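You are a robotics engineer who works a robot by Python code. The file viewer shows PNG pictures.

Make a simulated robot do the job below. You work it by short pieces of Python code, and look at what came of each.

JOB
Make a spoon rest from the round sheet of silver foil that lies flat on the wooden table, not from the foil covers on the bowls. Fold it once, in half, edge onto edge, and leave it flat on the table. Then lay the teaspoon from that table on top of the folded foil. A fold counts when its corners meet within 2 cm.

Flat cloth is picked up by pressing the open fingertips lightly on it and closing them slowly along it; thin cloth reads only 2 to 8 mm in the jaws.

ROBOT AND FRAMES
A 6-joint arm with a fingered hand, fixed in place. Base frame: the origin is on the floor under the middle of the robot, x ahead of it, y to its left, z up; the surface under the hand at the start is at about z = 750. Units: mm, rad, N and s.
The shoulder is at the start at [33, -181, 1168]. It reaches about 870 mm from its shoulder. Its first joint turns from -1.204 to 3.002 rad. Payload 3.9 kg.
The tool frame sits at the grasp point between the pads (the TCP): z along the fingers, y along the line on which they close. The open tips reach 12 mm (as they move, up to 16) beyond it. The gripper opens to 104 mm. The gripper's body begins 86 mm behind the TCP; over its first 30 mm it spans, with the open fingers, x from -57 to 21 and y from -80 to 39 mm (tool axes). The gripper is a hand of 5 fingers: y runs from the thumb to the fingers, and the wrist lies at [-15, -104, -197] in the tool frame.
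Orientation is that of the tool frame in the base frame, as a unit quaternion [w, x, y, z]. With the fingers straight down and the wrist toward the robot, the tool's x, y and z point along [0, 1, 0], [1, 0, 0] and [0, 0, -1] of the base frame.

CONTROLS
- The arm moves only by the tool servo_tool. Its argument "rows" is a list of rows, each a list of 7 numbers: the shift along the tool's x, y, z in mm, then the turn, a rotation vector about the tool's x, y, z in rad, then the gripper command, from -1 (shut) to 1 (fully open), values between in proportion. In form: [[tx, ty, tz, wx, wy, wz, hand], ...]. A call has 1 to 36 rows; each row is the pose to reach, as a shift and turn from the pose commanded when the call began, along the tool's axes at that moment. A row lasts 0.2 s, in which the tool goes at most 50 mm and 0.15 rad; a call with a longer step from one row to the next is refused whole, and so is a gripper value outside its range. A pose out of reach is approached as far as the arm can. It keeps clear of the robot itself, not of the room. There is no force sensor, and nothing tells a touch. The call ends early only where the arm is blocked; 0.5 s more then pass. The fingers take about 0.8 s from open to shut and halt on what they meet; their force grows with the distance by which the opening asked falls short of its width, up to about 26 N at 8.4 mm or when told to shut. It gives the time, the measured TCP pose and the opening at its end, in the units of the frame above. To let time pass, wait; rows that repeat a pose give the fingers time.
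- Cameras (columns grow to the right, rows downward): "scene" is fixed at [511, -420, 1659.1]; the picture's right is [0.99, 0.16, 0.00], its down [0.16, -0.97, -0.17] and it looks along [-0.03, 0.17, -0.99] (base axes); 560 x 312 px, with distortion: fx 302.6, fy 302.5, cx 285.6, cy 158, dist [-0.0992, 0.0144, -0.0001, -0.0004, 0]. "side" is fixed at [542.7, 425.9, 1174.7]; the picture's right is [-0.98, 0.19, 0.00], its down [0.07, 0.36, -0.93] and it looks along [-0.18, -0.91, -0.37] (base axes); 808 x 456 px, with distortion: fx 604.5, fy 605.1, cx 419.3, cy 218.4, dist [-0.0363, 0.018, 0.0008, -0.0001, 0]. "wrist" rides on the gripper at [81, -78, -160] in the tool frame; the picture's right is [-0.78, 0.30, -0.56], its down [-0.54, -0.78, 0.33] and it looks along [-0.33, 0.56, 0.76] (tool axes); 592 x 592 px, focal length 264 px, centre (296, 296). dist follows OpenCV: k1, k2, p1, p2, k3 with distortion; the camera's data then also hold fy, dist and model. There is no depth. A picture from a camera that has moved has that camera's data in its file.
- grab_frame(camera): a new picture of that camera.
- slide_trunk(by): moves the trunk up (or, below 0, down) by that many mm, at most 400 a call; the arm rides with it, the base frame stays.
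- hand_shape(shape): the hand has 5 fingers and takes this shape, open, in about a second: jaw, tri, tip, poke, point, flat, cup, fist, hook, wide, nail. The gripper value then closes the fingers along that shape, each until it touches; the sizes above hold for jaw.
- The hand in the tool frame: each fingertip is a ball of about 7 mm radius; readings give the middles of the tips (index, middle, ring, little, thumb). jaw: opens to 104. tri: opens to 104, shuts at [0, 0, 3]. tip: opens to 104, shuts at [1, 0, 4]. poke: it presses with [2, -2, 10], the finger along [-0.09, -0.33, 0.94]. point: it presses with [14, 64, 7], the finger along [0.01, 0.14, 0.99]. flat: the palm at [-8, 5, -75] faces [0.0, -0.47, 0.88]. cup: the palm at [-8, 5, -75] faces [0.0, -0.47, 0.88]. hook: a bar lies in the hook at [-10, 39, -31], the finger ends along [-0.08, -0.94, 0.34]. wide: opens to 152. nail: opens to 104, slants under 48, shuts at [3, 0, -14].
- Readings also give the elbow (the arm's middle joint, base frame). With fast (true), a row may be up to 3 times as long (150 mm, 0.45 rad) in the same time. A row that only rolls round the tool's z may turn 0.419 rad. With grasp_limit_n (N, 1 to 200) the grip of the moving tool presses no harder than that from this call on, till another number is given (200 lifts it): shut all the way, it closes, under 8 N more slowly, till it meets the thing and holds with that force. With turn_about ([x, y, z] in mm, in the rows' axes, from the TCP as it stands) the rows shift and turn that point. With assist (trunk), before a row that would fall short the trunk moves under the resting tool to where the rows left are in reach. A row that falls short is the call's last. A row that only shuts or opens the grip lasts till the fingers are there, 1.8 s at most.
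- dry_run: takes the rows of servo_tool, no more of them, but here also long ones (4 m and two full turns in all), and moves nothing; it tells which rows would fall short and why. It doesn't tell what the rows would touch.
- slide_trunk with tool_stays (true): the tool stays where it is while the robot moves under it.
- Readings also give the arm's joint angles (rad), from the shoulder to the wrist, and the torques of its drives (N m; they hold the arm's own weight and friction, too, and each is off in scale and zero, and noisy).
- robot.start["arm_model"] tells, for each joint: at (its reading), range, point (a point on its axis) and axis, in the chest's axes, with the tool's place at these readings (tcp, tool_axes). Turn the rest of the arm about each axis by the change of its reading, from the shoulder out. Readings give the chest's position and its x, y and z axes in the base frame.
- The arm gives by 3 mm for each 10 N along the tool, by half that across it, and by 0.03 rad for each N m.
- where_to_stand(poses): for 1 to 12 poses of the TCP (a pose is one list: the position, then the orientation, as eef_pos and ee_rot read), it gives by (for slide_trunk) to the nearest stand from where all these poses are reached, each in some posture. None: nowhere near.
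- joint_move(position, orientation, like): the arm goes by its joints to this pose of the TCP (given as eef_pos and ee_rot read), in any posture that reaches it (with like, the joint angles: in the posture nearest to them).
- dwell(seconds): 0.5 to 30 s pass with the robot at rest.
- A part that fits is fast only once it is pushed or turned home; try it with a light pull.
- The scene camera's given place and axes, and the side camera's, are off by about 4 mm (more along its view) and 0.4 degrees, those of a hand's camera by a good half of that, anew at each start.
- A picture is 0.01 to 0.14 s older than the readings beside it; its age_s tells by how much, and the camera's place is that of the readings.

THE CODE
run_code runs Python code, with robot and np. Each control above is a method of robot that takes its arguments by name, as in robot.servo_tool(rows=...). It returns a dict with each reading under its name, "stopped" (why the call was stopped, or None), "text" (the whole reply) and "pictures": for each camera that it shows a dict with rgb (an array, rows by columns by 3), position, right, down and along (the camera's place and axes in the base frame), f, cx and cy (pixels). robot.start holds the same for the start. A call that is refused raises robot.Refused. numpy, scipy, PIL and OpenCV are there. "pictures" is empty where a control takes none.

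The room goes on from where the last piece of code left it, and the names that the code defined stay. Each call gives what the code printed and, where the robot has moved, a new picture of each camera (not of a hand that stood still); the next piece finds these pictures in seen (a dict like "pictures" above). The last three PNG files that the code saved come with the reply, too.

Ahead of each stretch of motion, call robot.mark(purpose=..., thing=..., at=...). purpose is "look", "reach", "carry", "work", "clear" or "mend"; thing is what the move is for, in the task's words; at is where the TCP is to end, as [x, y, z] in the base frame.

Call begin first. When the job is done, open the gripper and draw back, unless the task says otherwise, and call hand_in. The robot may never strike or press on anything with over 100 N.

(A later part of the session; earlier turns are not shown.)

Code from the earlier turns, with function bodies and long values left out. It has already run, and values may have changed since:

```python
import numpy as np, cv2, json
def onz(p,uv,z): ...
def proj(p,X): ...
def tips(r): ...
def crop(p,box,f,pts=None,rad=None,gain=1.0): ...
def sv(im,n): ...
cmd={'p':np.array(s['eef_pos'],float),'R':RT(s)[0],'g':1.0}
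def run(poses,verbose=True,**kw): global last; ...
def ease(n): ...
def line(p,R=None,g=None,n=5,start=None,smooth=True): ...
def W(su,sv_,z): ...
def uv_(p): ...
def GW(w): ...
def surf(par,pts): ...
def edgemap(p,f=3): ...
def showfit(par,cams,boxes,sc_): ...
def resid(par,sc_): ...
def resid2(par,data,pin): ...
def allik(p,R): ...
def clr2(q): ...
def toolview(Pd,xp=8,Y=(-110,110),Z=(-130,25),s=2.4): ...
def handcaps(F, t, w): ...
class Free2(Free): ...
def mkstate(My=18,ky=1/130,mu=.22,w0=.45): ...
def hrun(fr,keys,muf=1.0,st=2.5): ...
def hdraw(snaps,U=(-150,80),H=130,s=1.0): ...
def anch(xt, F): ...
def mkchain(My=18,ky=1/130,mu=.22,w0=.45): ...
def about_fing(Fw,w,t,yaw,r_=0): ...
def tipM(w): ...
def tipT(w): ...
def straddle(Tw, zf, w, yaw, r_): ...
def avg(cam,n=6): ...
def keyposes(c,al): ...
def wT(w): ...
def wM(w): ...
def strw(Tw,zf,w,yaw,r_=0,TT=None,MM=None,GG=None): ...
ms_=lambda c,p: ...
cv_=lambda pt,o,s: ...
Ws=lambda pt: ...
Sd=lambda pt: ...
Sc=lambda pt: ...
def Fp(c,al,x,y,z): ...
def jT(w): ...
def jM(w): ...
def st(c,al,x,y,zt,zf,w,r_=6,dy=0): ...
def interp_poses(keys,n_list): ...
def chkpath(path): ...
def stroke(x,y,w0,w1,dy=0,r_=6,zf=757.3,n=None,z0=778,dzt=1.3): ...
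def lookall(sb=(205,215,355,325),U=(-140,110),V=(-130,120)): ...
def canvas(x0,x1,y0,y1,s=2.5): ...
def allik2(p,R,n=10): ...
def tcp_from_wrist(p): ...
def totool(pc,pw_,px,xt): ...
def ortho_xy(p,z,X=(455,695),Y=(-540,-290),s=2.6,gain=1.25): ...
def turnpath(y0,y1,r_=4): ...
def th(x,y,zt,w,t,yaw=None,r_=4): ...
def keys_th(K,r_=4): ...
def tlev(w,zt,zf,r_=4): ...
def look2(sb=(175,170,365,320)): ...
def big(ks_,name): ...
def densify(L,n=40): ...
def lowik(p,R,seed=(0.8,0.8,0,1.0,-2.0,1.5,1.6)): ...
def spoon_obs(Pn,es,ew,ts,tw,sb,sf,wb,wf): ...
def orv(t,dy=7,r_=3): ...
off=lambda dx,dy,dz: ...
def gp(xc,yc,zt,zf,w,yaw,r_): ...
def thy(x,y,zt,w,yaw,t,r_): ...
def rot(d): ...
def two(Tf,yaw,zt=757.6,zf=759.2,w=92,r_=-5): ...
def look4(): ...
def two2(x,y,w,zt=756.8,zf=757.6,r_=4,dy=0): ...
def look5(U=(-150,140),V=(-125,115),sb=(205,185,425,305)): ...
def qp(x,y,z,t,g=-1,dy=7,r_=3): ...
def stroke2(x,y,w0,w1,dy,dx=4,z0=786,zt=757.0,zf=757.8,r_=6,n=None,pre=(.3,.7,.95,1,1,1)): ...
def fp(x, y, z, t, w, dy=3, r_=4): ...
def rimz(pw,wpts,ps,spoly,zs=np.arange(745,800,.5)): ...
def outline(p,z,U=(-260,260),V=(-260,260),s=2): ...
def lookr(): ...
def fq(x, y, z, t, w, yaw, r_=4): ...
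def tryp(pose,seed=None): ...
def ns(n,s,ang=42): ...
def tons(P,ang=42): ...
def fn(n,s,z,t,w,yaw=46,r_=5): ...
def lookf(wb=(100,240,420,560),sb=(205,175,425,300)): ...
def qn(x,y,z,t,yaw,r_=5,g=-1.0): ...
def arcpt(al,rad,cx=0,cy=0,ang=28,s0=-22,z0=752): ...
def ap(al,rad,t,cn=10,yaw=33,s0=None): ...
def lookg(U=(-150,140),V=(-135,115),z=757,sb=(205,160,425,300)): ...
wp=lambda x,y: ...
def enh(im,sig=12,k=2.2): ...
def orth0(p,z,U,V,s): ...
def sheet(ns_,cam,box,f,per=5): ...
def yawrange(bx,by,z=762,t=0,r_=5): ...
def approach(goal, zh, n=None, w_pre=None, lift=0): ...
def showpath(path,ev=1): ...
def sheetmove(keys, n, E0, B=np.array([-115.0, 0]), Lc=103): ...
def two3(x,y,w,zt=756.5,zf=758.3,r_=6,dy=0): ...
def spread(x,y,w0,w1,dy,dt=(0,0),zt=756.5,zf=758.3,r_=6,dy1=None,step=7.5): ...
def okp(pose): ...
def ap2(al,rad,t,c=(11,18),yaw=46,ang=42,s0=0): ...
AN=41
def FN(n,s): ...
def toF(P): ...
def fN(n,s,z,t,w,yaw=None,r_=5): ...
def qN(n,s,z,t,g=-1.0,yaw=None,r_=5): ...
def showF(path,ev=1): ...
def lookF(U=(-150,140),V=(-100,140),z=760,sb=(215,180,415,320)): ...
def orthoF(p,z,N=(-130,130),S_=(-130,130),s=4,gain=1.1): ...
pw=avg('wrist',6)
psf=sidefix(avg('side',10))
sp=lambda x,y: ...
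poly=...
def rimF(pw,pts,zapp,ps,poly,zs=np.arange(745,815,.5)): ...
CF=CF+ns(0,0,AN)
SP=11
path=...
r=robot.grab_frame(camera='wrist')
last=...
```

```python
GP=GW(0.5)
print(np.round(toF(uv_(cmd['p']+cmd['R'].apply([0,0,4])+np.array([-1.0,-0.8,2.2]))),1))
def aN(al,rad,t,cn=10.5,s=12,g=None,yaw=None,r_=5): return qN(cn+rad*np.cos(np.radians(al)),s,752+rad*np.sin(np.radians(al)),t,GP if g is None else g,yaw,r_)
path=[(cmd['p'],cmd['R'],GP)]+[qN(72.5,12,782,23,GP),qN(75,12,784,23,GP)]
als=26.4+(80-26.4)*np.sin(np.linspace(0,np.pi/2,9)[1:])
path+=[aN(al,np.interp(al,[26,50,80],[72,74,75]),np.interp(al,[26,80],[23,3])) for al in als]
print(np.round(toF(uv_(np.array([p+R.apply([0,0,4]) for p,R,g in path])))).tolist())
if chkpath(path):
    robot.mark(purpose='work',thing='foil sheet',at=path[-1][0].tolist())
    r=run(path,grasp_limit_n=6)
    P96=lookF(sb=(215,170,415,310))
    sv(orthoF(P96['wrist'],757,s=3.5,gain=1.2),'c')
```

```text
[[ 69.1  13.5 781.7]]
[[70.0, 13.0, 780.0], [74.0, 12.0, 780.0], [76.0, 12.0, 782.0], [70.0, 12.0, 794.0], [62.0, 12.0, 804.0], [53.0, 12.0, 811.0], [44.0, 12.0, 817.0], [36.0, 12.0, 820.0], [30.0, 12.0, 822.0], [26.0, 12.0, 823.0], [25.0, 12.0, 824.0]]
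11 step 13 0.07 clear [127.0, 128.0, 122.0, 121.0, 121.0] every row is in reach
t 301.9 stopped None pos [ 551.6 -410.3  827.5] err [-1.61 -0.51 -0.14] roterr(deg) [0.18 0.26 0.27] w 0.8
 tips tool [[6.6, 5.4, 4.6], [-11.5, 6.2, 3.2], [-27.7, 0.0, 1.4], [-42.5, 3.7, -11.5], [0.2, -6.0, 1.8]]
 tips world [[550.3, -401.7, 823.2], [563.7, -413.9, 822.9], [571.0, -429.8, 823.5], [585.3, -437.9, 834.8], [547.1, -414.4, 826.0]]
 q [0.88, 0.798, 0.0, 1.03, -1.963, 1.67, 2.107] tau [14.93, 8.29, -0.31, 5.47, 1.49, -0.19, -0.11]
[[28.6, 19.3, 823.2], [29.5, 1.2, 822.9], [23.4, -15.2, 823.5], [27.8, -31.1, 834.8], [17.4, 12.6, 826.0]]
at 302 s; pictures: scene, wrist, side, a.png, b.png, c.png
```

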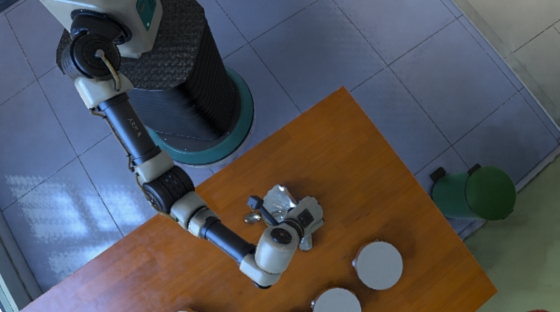

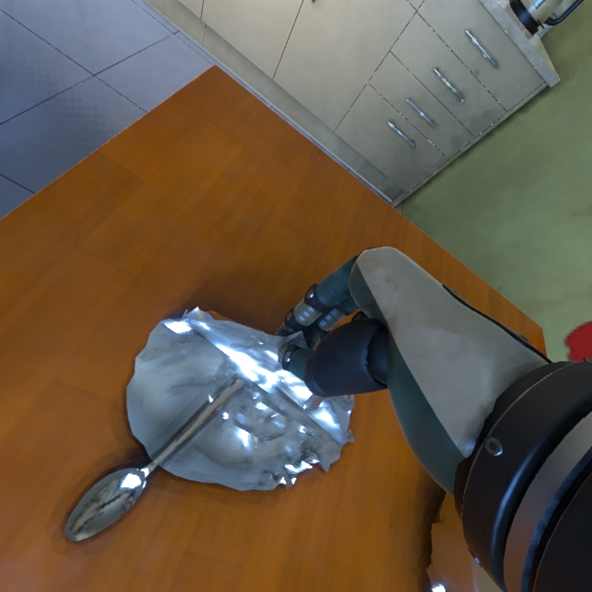

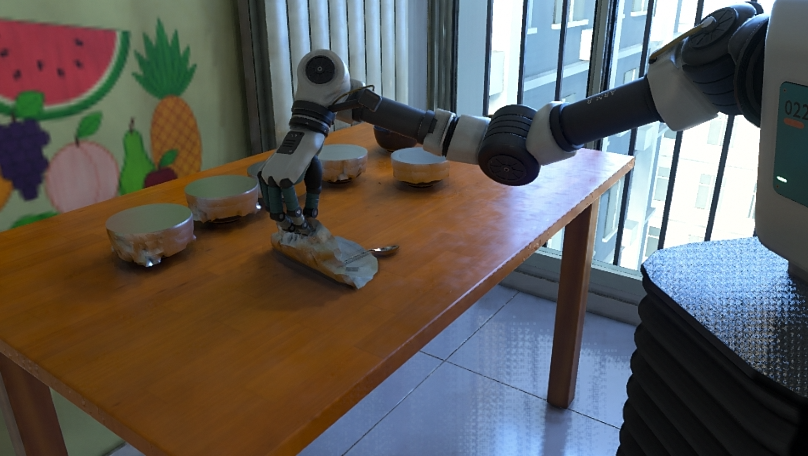

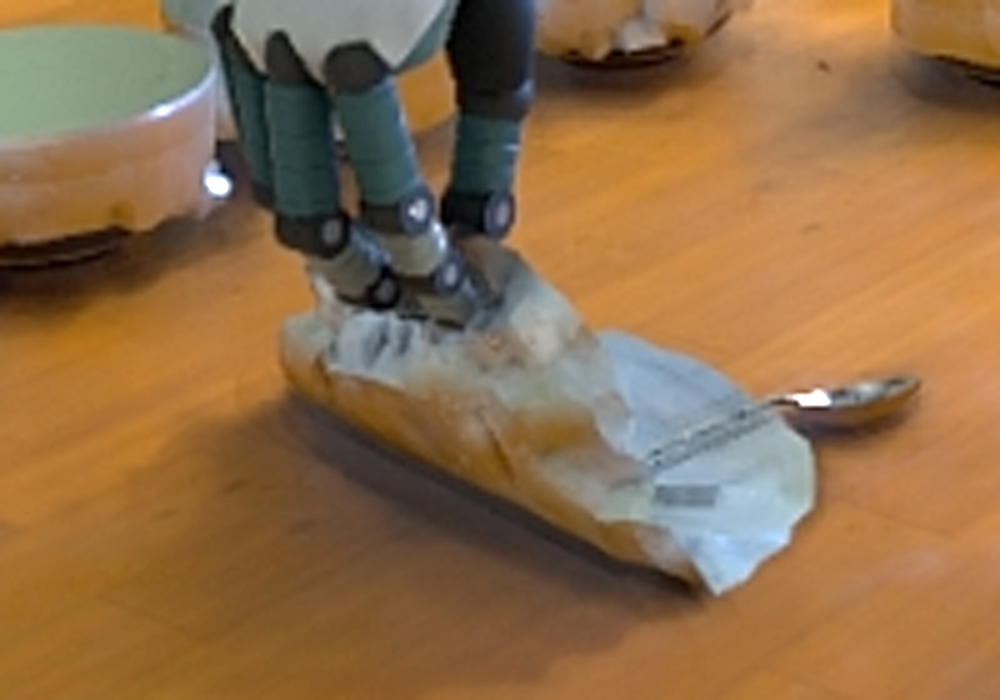

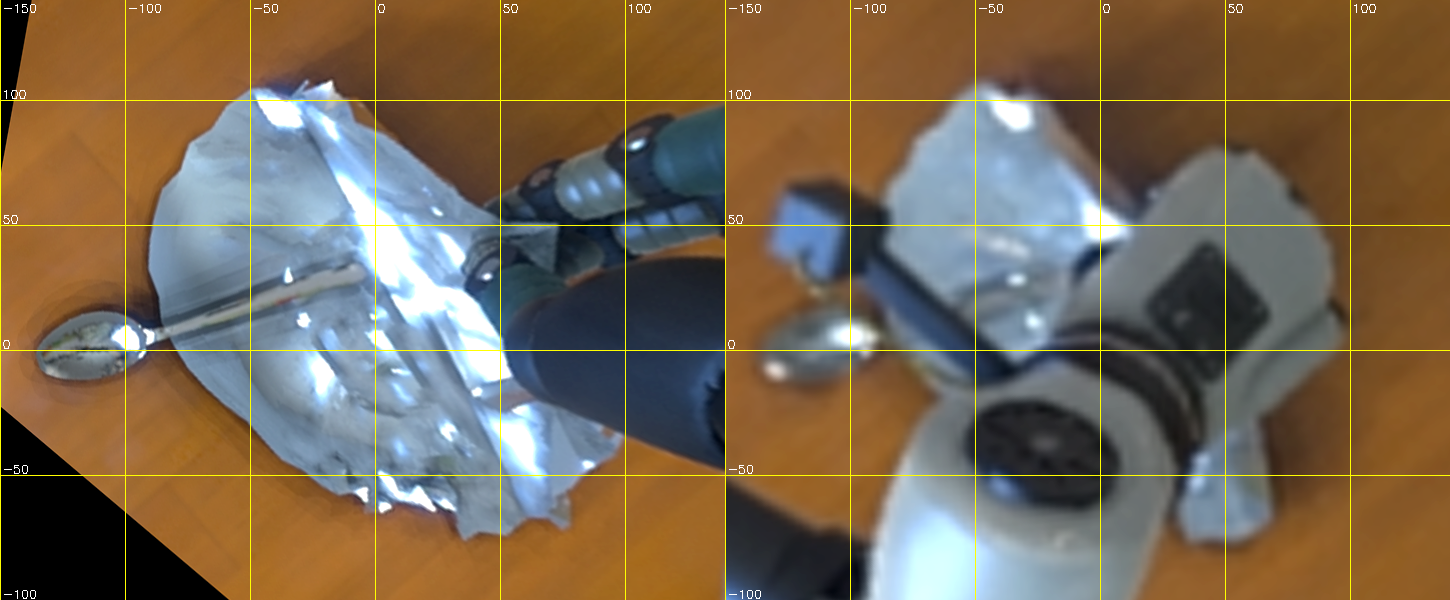

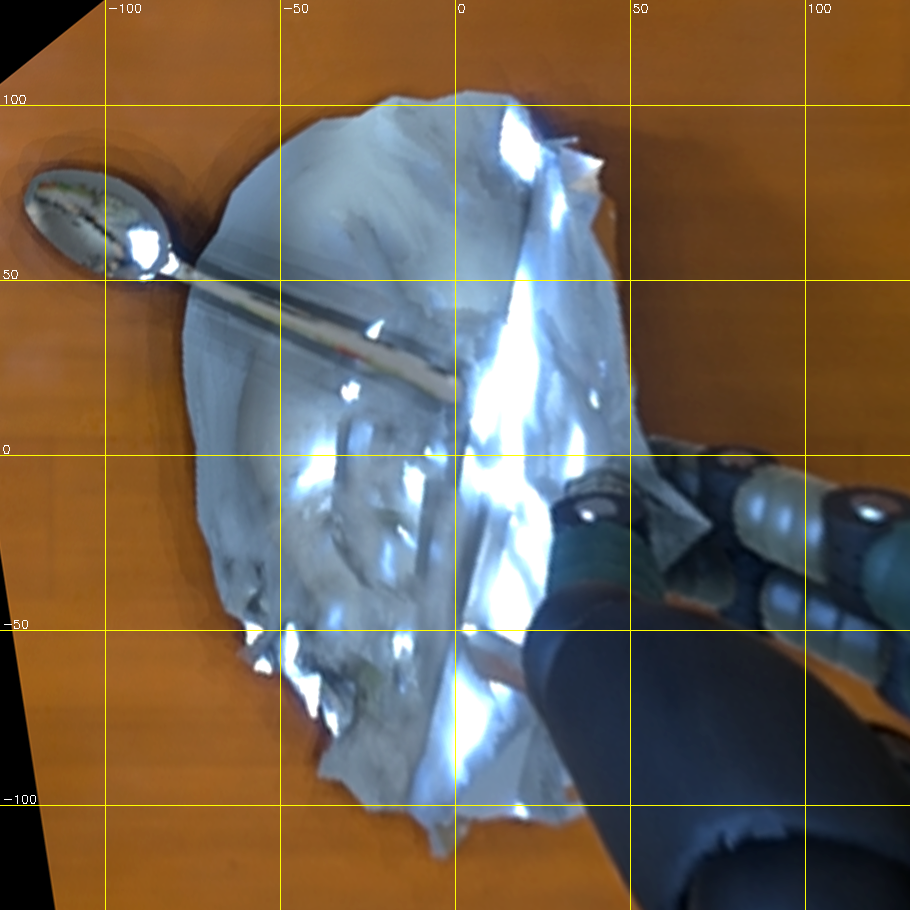

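```python
CF=FN(8,0);AN=32
cur=toF(uv_(cmd['p']+cmd['R'].apply([0,0,4])+np.array([-1.0,-0.8,2.2])))[0];print(CF,cur)
al0=np.degrees(np.arctan2(cur[2]-752,cur[0]));r0=np.hypot(cur[2]-752,cur[0]);print(al0,r0)
ks=ease(9)
path=[aN(al0+(132-al0)*k,r0+(73-r0)*k,3+(-17-3)*k,cn=0,s=cur[1],yaw=45-9*min(1,1.6*k)) for k in ks]
if chkpath(path):
    robot.mark(purpose='work',thing='foil sheet',at=path[-1][0].tolist())
    r=run(path)
    P97=lookF(sb=(235,180,425,310))
    sv(crop(P97['wrist'],(90,220,390,500),4,None,7,1.4),'c')
```

```text
[12.54 22.75] [ 13.46  14.28 825.86]
79.6755698785389 75.07616139769785
9 step 11 0.071 clear [120.0, 119.0, 131.0, 123.0] every row is in reach
t 304.6 stopped None pos [ 500.  -447.3  810.1] err [-1.68 -0.02  2.24] roterr(deg) [0.22 0.22 0.02] w 0.8
 tips tool [[6.6, 5.4, 4.6], [-11.5, 6.2, 3.2], [-27.7, 0.0, 1.4], [-42.5, 3.7, -11.5], [0.2, -6.0, 1.8]]
 tips world [[501.0, -437.9, 807.9], [512.4, -452.1, 807.8], [517.0, -468.9, 806.3], [526.5, -481.6, 818.4], [495.6, -450.1, 806.7]]
 q [0.271, 1.115, 0.0, 1.215, -1.141, 1.11, 1.96] tau [8.6, 13.79, -0.34, 3.49, 1.66, -0.38, -0.13]
[[-43.8, 21.9, 807.9], [-42.9, 3.8, 807.8], [-49.0, -12.5, 806.3], [-48.8, -28.4, 818.4], [-55.3, 15.3, 806.7]]
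at 305 s; pictures: scene, wrist, side, a.png, b.png, c.png
```

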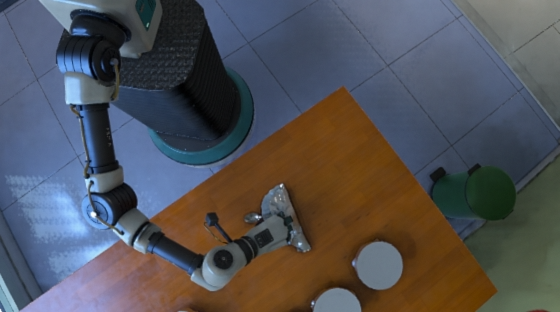

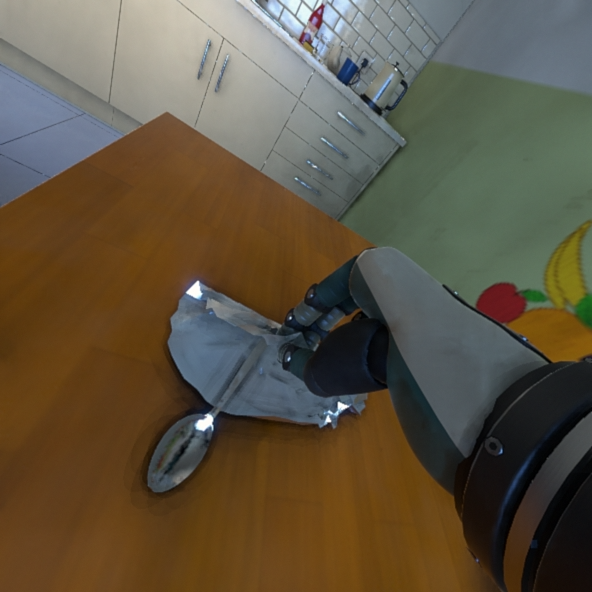

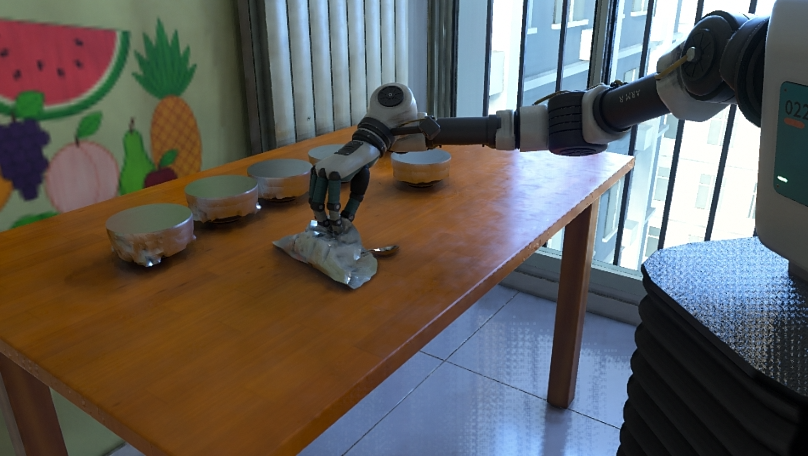

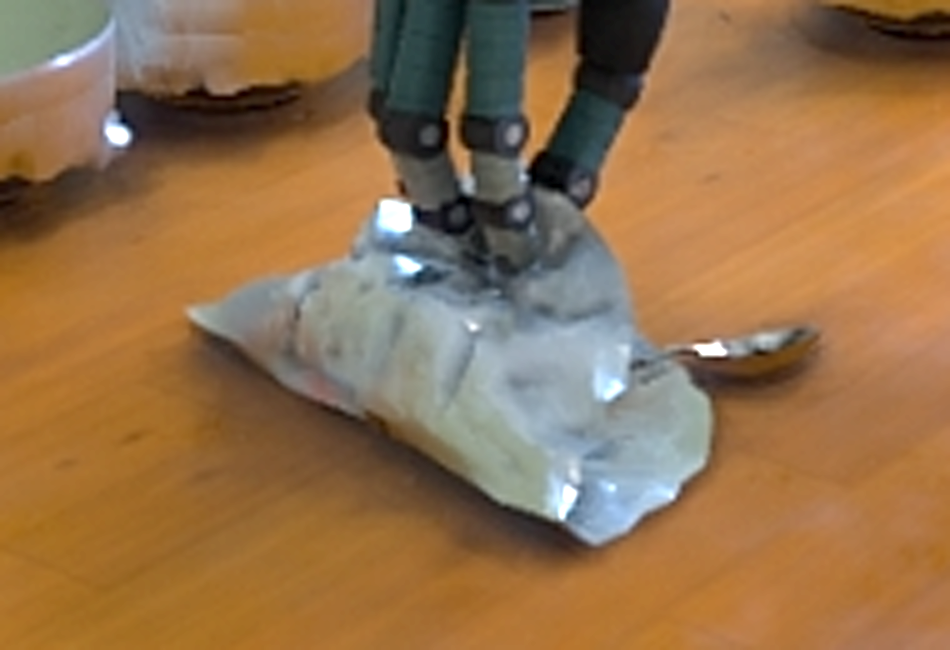

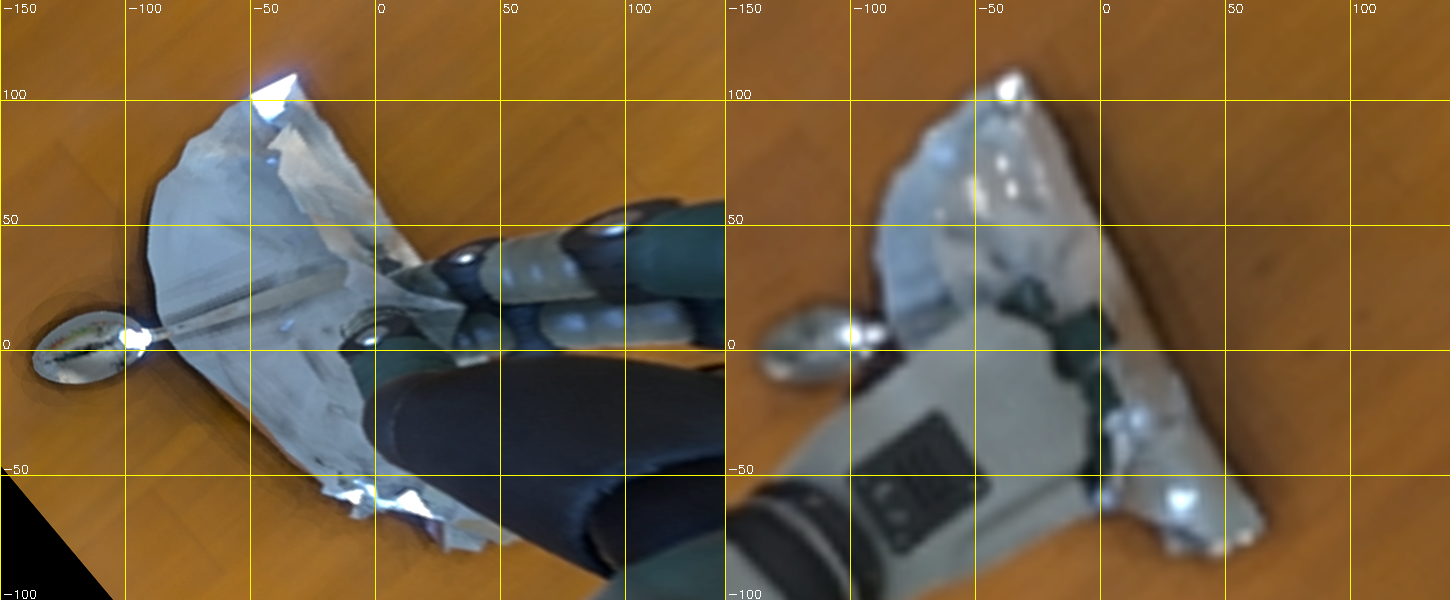

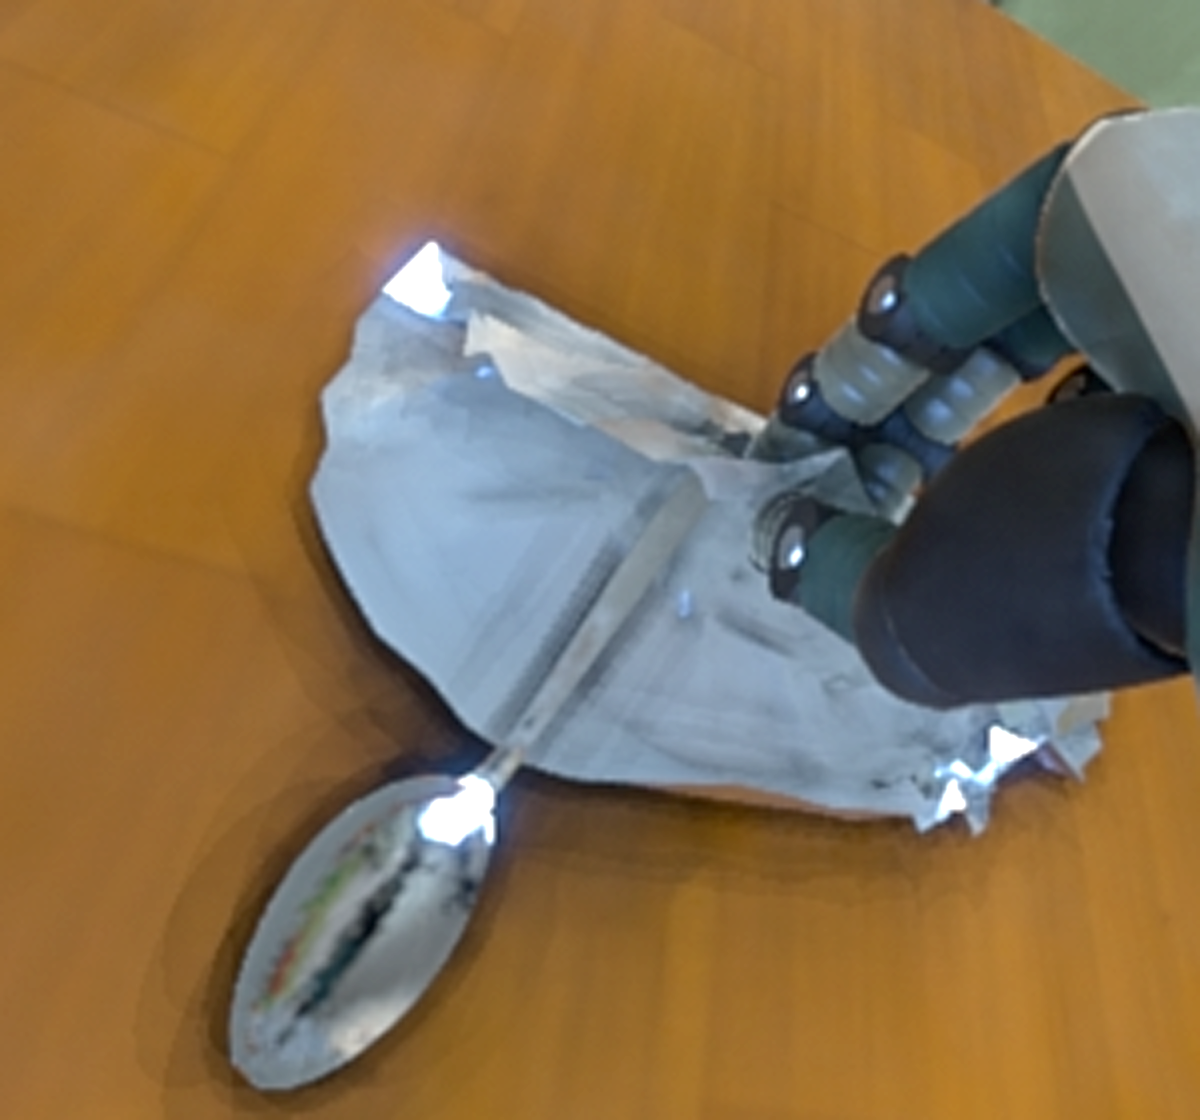

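```python
CF=np.array([15.,22]);AN=28.5
cur=toF(uv_(cmd['p']+cmd['R'].apply([0,0,4])+np.array([-1.0,-0.8,2.2])))[0];print(cur)
cn=-3
al0=np.degrees(np.arctan2(cur[2]-752,cur[0]-cn));r0=np.hypot(cur[2]-752,cur[0]-cn);print(al0,r0)
ks=ease(7)
path=[aN(al0+(162-al0)*k,r0+(73-r0)*k,-17+(-26+17)*k,cn=cn,s=cur[1]+(14-cur[1])*k,yaw=36-3*k) for k in ks]
print(okp(path[-1]),np.round(toF(uv_(np.array([p+R.apply([0,0,4]) for p,R,g in path])))).tolist())
if chkpath(path):
    robot.mark(purpose='work',thing='foil sheet',at=path[-1][0].tolist())
    r=run(path)
    P98=lookF(sb=(255,200,425,310))
    sv(crop(P98['wrist'],(90,200,390,480),4,None,7,1.4),'c')
```

```text
[-51.43  13.1  806.25]
131.75848642006306 72.72462860389624
(0.0, np.float64(1.23), 1.09, 60) [[-52.0, 13.0, 803.0], [-56.0, 13.0, 799.0], [-60.0, 14.0, 793.0], [-65.0, 14.0, 786.0], [-68.0, 14.0, 779.0], [-70.0, 14.0, 774.0], [-71.0, 14.0, 772.0]]
7 step 8 0.035 clear [120.0, 86.0, 60.0, 60.0] every row is in reach
t 306.4 stopped None pos [ 481.3 -458.6  776. ] err [-1.65 -0.52  0.06] roterr(deg) [ 0.2   0.04 -0.14] w 0.8
 tips tool [[6.6, 5.4, 4.6], [-11.5, 6.2, 3.2], [-27.7, 0.0, 1.4], [-42.5, 3.7, -11.5], [0.2, -6.0, 1.8]]
 tips world [[483.1, -449.1, 774.8], [493.6, -464.0, 774.9], [497.6, -480.8, 772.5], [504.8, -495.1, 784.4], [477.2, -460.8, 771.8]]
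 q [-0.002, 1.141, 0.0, 1.244, -0.724, 0.904, 1.642] tau [6.79, 13.38, -0.36, 2.64, 1.41, -0.12, -0.12]
[[-68.0, 21.2, 774.8], [-67.1, 3.1, 774.9], [-72.7, -13.2, 772.5], [-74.4, -29.1, 784.4], [-79.2, 14.6, 771.8]]
at 306 s; pictures: scene, wrist, side, a.png, b.png, c.png
```

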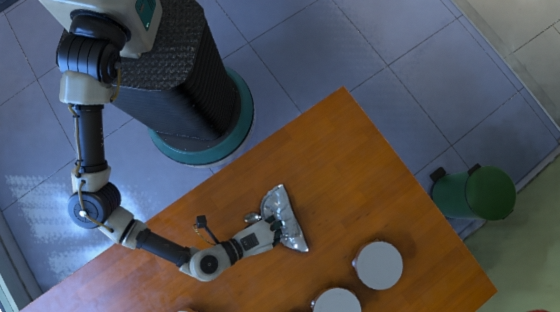

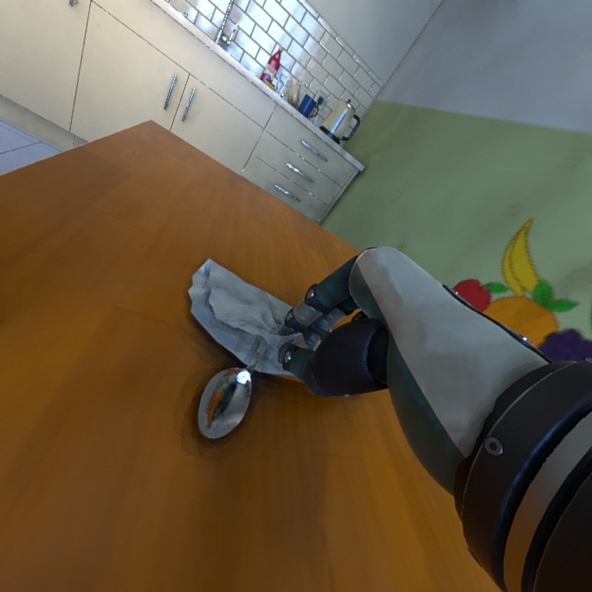

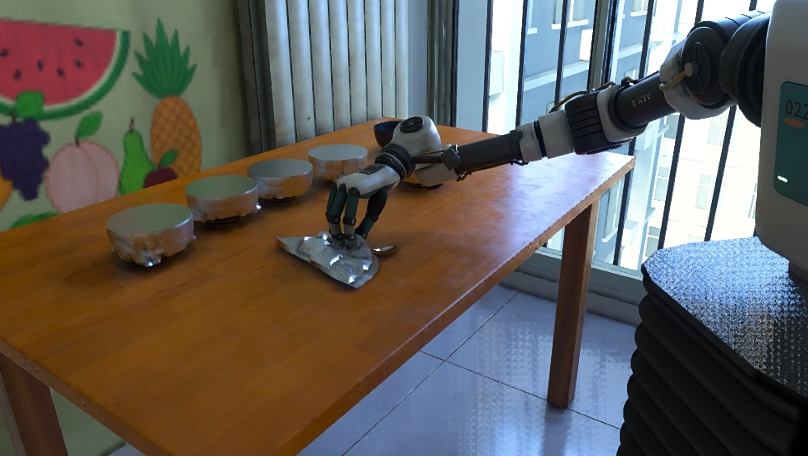

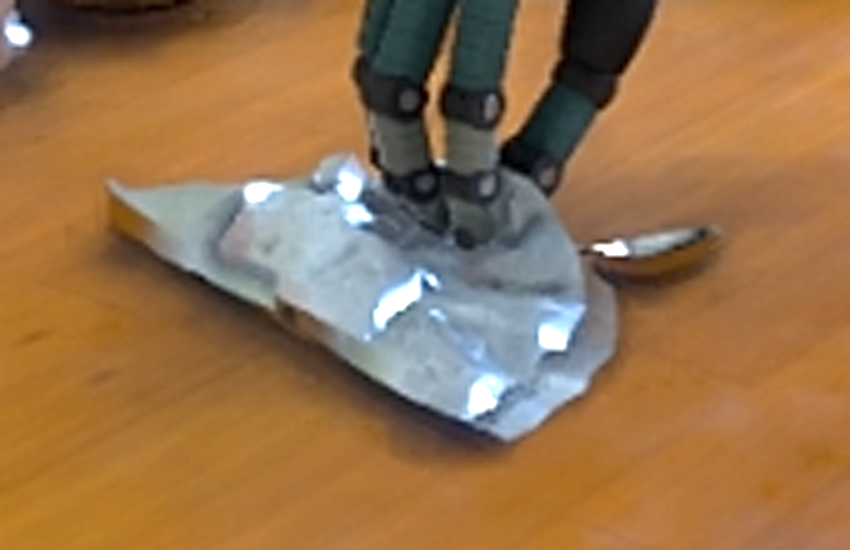

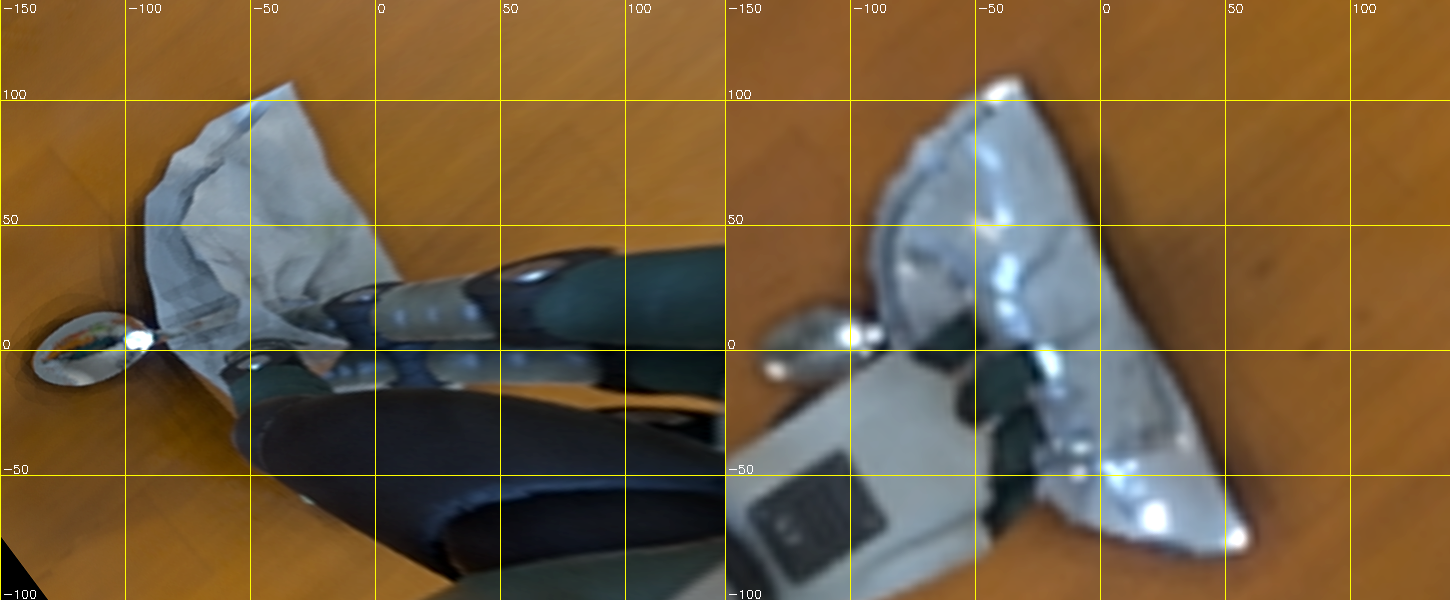

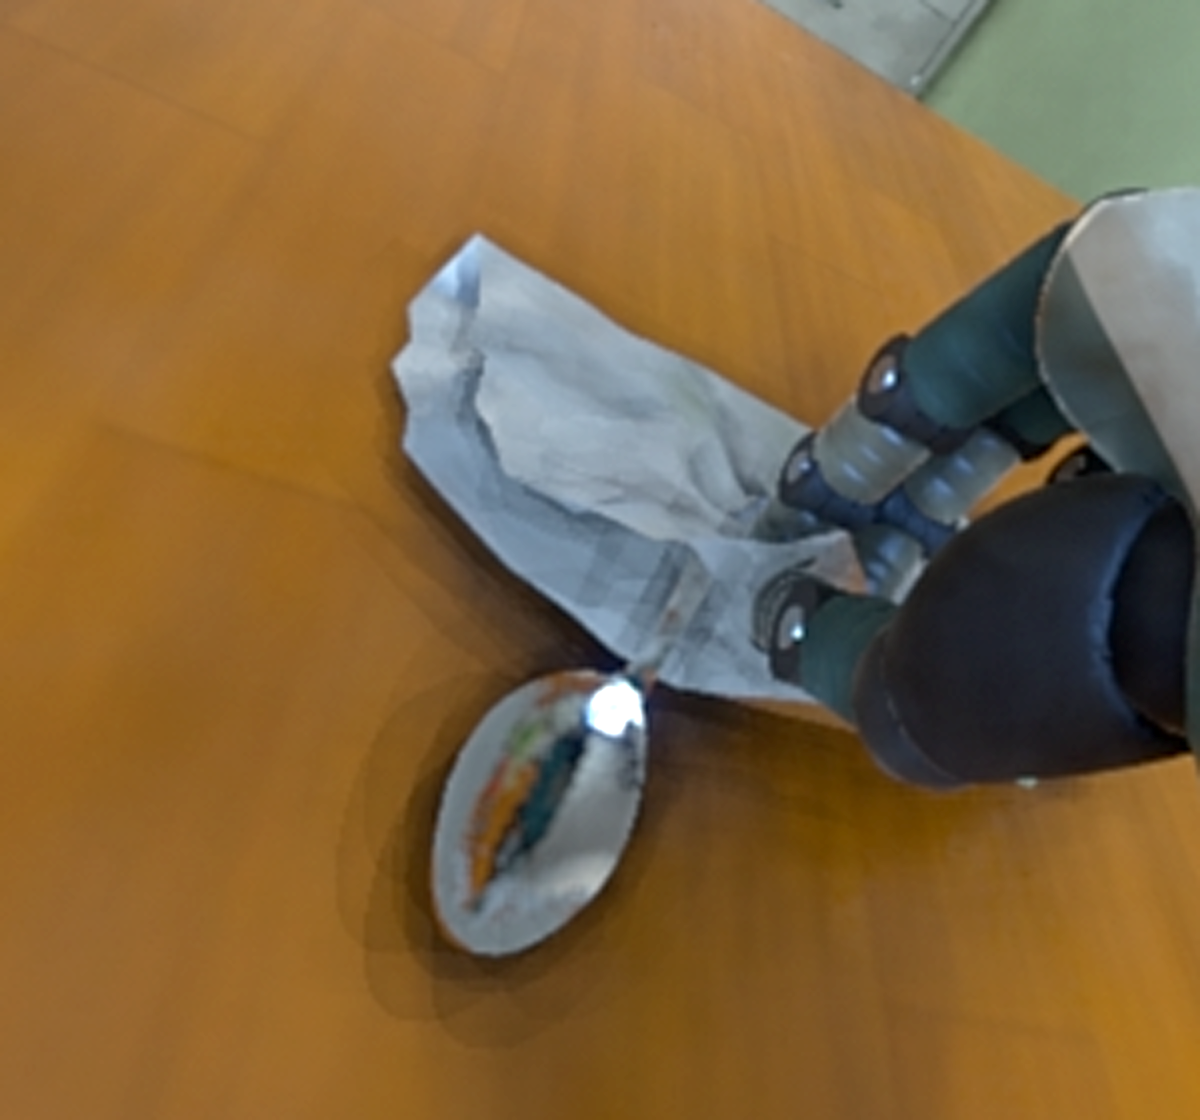

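```python
def tN(n,s,w,zt,zf,dyaw=0,r_=6):
    x,y=FN(n,s);return two3(x,y,w,zt,zf,r_,AN+dyaw)
p0,Ra=cmd['p'].copy(),cmd['R'];ez=Ra.apply([0,0,1])
path=[(p0+[0,0,1.5],Ra,GW(7)),(p0-ez*4+[0,0,3],Ra,GW(14)),(p0-ez*16+[0,0,4],Ra,GW(16)),(p0-ez*30+[0,0,6],Ra,GW(16))]
goal=tN(-44,-38,16,806,805)
path+=line(goal[0],goal[1],goal[2],n=6,start=path[-1])
showF(path)
if chkpath(path):
    robot.mark(purpose='clear',thing='foil sheet',at=path[-1][0].tolist())
    r=run(path,grasp_limit_n=200)
    P99=lookF(sb=(255,200,425,310))
    sv(orthoF(P99['wrist'],760,N=(-170,60),s=4,gain=1.2),'c')
```

```text
[-81.0, 14.0, 770.0] [-61.0, 3.0, 778.0] 7
[-86.0, 14.0, 774.0] [-60.0, 3.0, 784.0] 14
[-92.0, 13.0, 785.0] [-64.0, 2.0, 797.0] 16
[-99.0, 11.0, 799.0] [-70.0, 0.0, 811.0] 16
[-95.0, 8.0, 800.0] [-66.0, -3.0, 810.0] 16
[-84.0, -2.0, 800.0] [-55.0, -13.0, 809.0] 16
[-71.0, -14.0, 801.0] [-41.0, -25.0, 807.0] 16
[-58.0, -26.0, 802.0] [-27.0, -37.0, 805.0] 16
[-47.0, -35.0, 803.0] [-17.0, -46.0, 803.0] 16
[-43.0, -39.0, 803.0] [-13.0, -50.0, 802.0] 16
10 step 19 0.102 clear [62.0, -99.0, 130.0, 130.0, 130.0] would fall short: row 4 (row 4: the arm can't take that pose from this posture; short by 3.0 mm and 0.0 rad; another posture of the arm reaches the last pose; with assist the robot looks for a place from which the rows are in reach)
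at 306 s; pictures: scene, wrist, side
```

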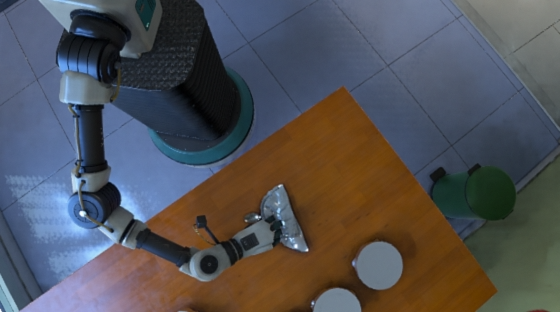

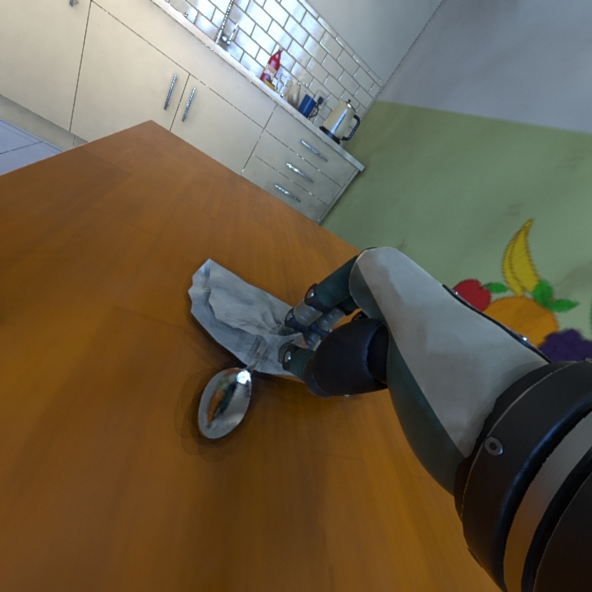

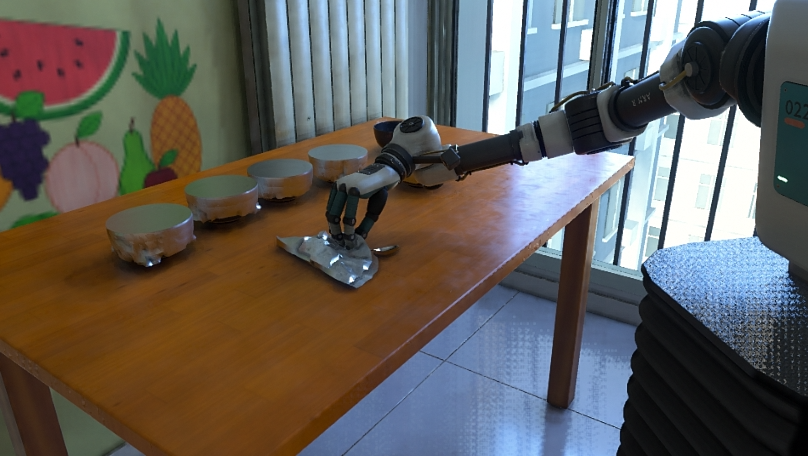

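```python
path=[fN(-63,11.5,778,-25,8,yaw=33),fN(-62,11.5,782,-21,17,yaw=33),fN(-62,11.5,792,-15,21,yaw=33),fN(-62,10,805,-9,21,yaw=33)]
goal=tN(-44,-38,16,808,807)
path+=line(goal[0],goal[1],goal[2],n=5,start=path[-1])
showF(path)
if chkpath(path):
    robot.mark(purpose='clear',thing='foil sheet',at=path[-1][0].tolist())
    r=run(path,grasp_limit_n=200)
    P99=lookF(sb=(255,200,425,310))
    sv(orthoF(P99['wrist'],760,N=(-170,60),s=4,gain=1.2),'c')
```

```text
[-83.0, 14.0, 768.0] [-61.0, 3.0, 776.0] 8
[-91.0, 14.0, 770.0] [-60.0, 3.0, 780.0] 17
[-95.0, 14.0, 782.0] [-61.0, 3.0, 789.0] 21
[-96.0, 12.0, 799.0] [-61.0, 2.0, 802.0] 21
[-91.0, 7.0, 799.0] [-56.0, -4.0, 803.0] 20
[-77.0, -6.0, 801.0] [-44.0, -17.0, 803.0] 19
[-62.0, -21.0, 803.0] [-29.0, -32.0, 804.0] 18
[-49.0, -33.0, 805.0] [-18.0, -45.0, 804.0] 17
[-43.0, -39.0, 805.0] [-13.0, -50.0, 804.0] 16
9 step 21 0.105 clear [63.0, 144.0, 126.0, 130.0] every row is in reach
t 308.6 stopped None pos [ 549.2 -479.4  810.3] err [-0.42 -0.72  1.45] roterr(deg) [0.28 0.09 0.16] w 15.7
 tips tool [[6.4, 10.5, 1.7], [-11.6, 13.2, 2.5], [-28.9, 16.2, -0.9], [-41.8, 18.0, -12.4], [0.9, -5.4, -0.5]]
 tips world [[554.5, -468.2, 809.7], [566.5, -481.7, 807.0], [578.4, -494.9, 808.6], [587.3, -506.0, 818.7], [544.2, -481.6, 810.7]]
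 q [0.815, 0.902, 0.0, 0.876, -1.813, 1.478, 2.089] tau [12.75, 10.18, -0.35, 5.9, 1.65, -0.39, -0.06]
[[-18.0, -33.2, 809.7], [-15.1, -51.0, 807.0], [-12.1, -68.6, 808.6], [-10.6, -82.7, 818.7], [-33.9, -39.0, 810.7]]
at 309 s; pictures: scene, wrist, side, a.png, b.png, c.png
```

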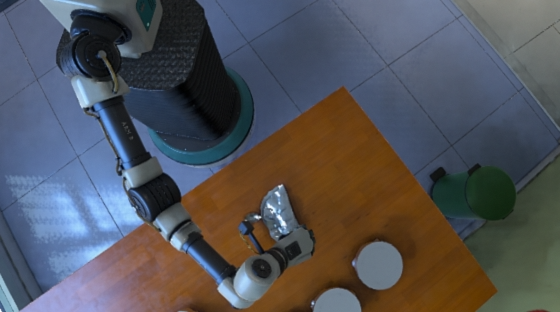

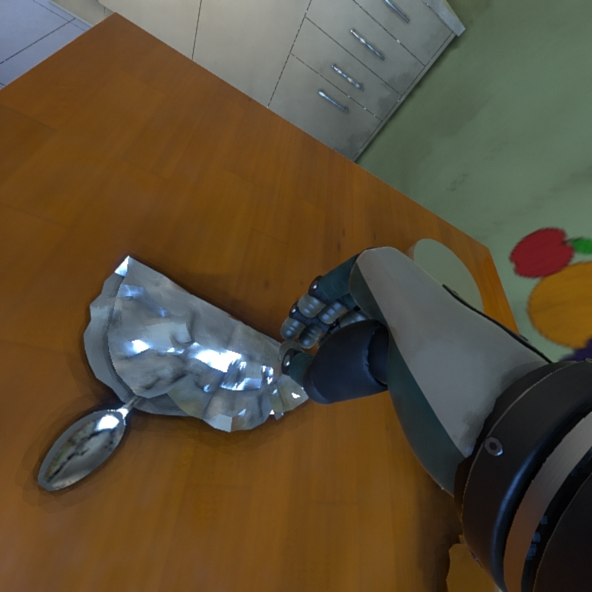

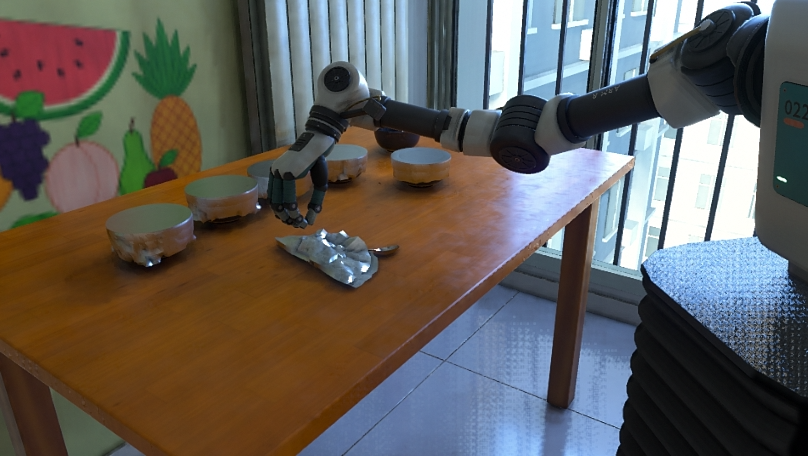

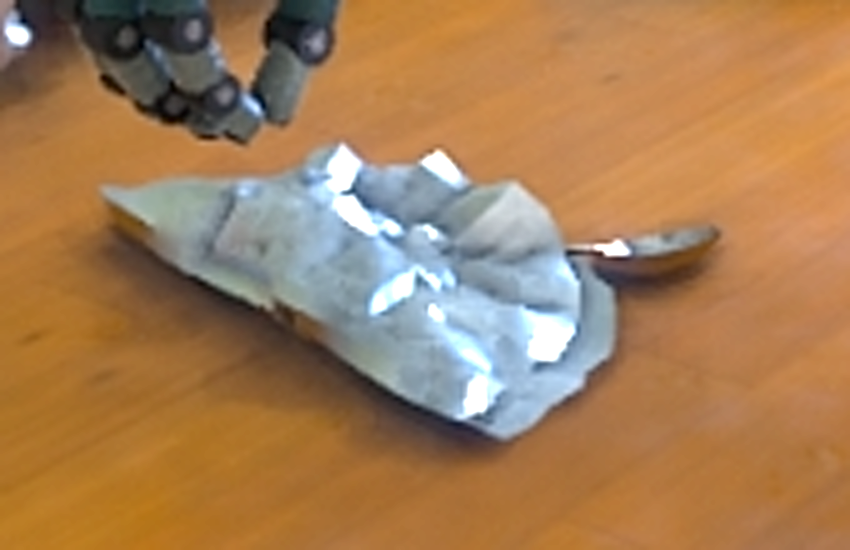

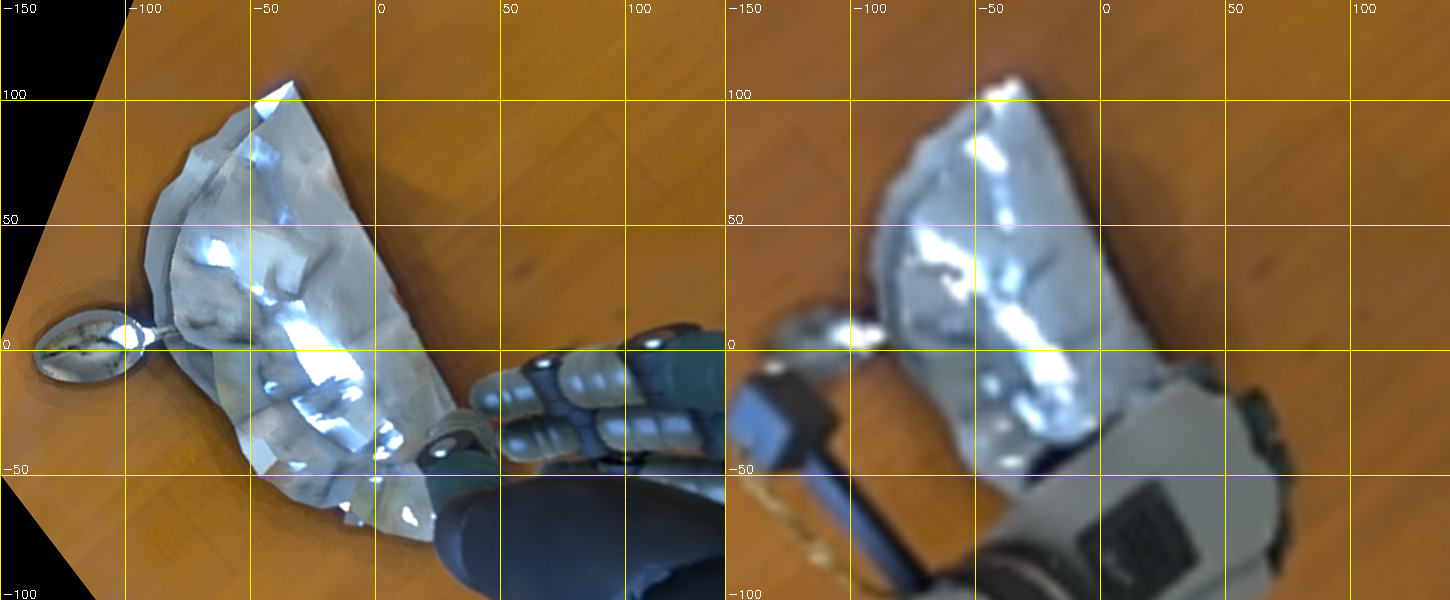

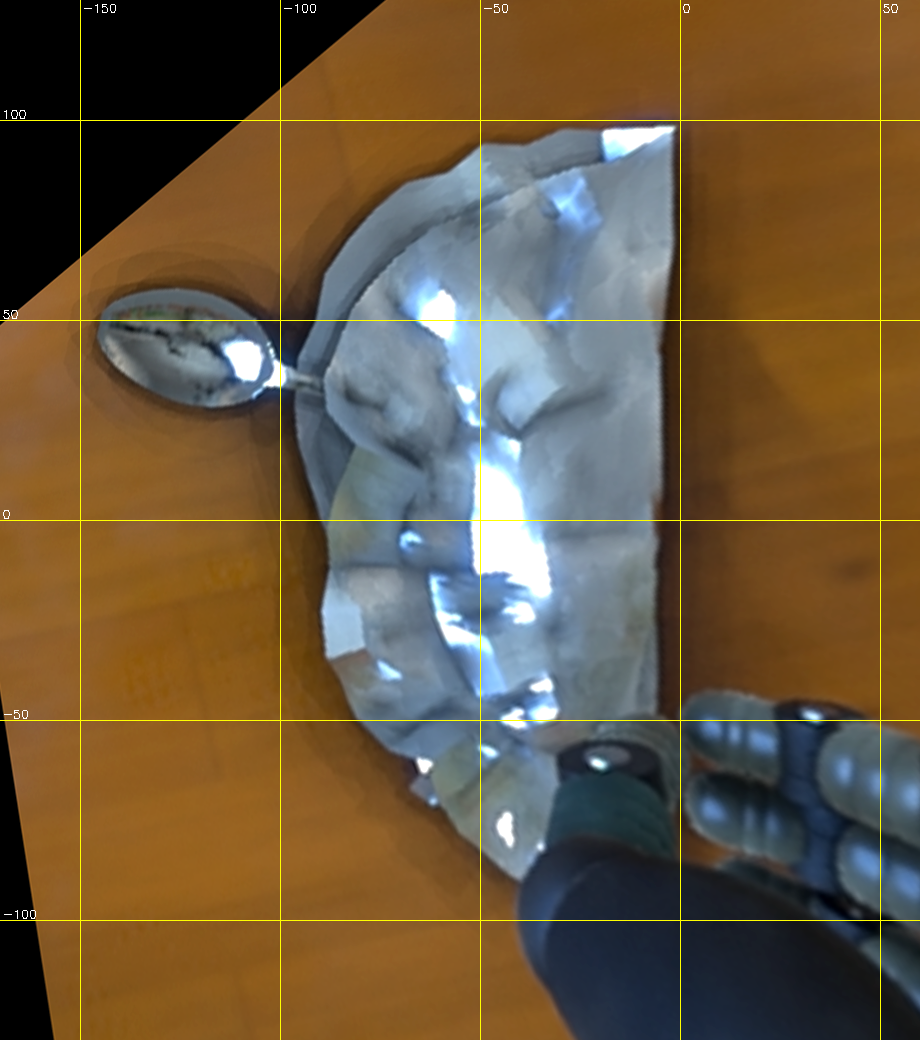

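```python
P100=lookF(U=(-170,150),V=(-130,150),z=762)
sv(P100['scene']['rgb'],'c')
```

```text
[[-18.0, -33.2, 809.7], [-15.1, -51.0, 807.0], [-12.1, -68.6, 808.6], [-10.6, -82.7, 818.7], [-33.9, -39.0, 810.7]]
at 309 s; pictures: a.png, b.png, c.png
```

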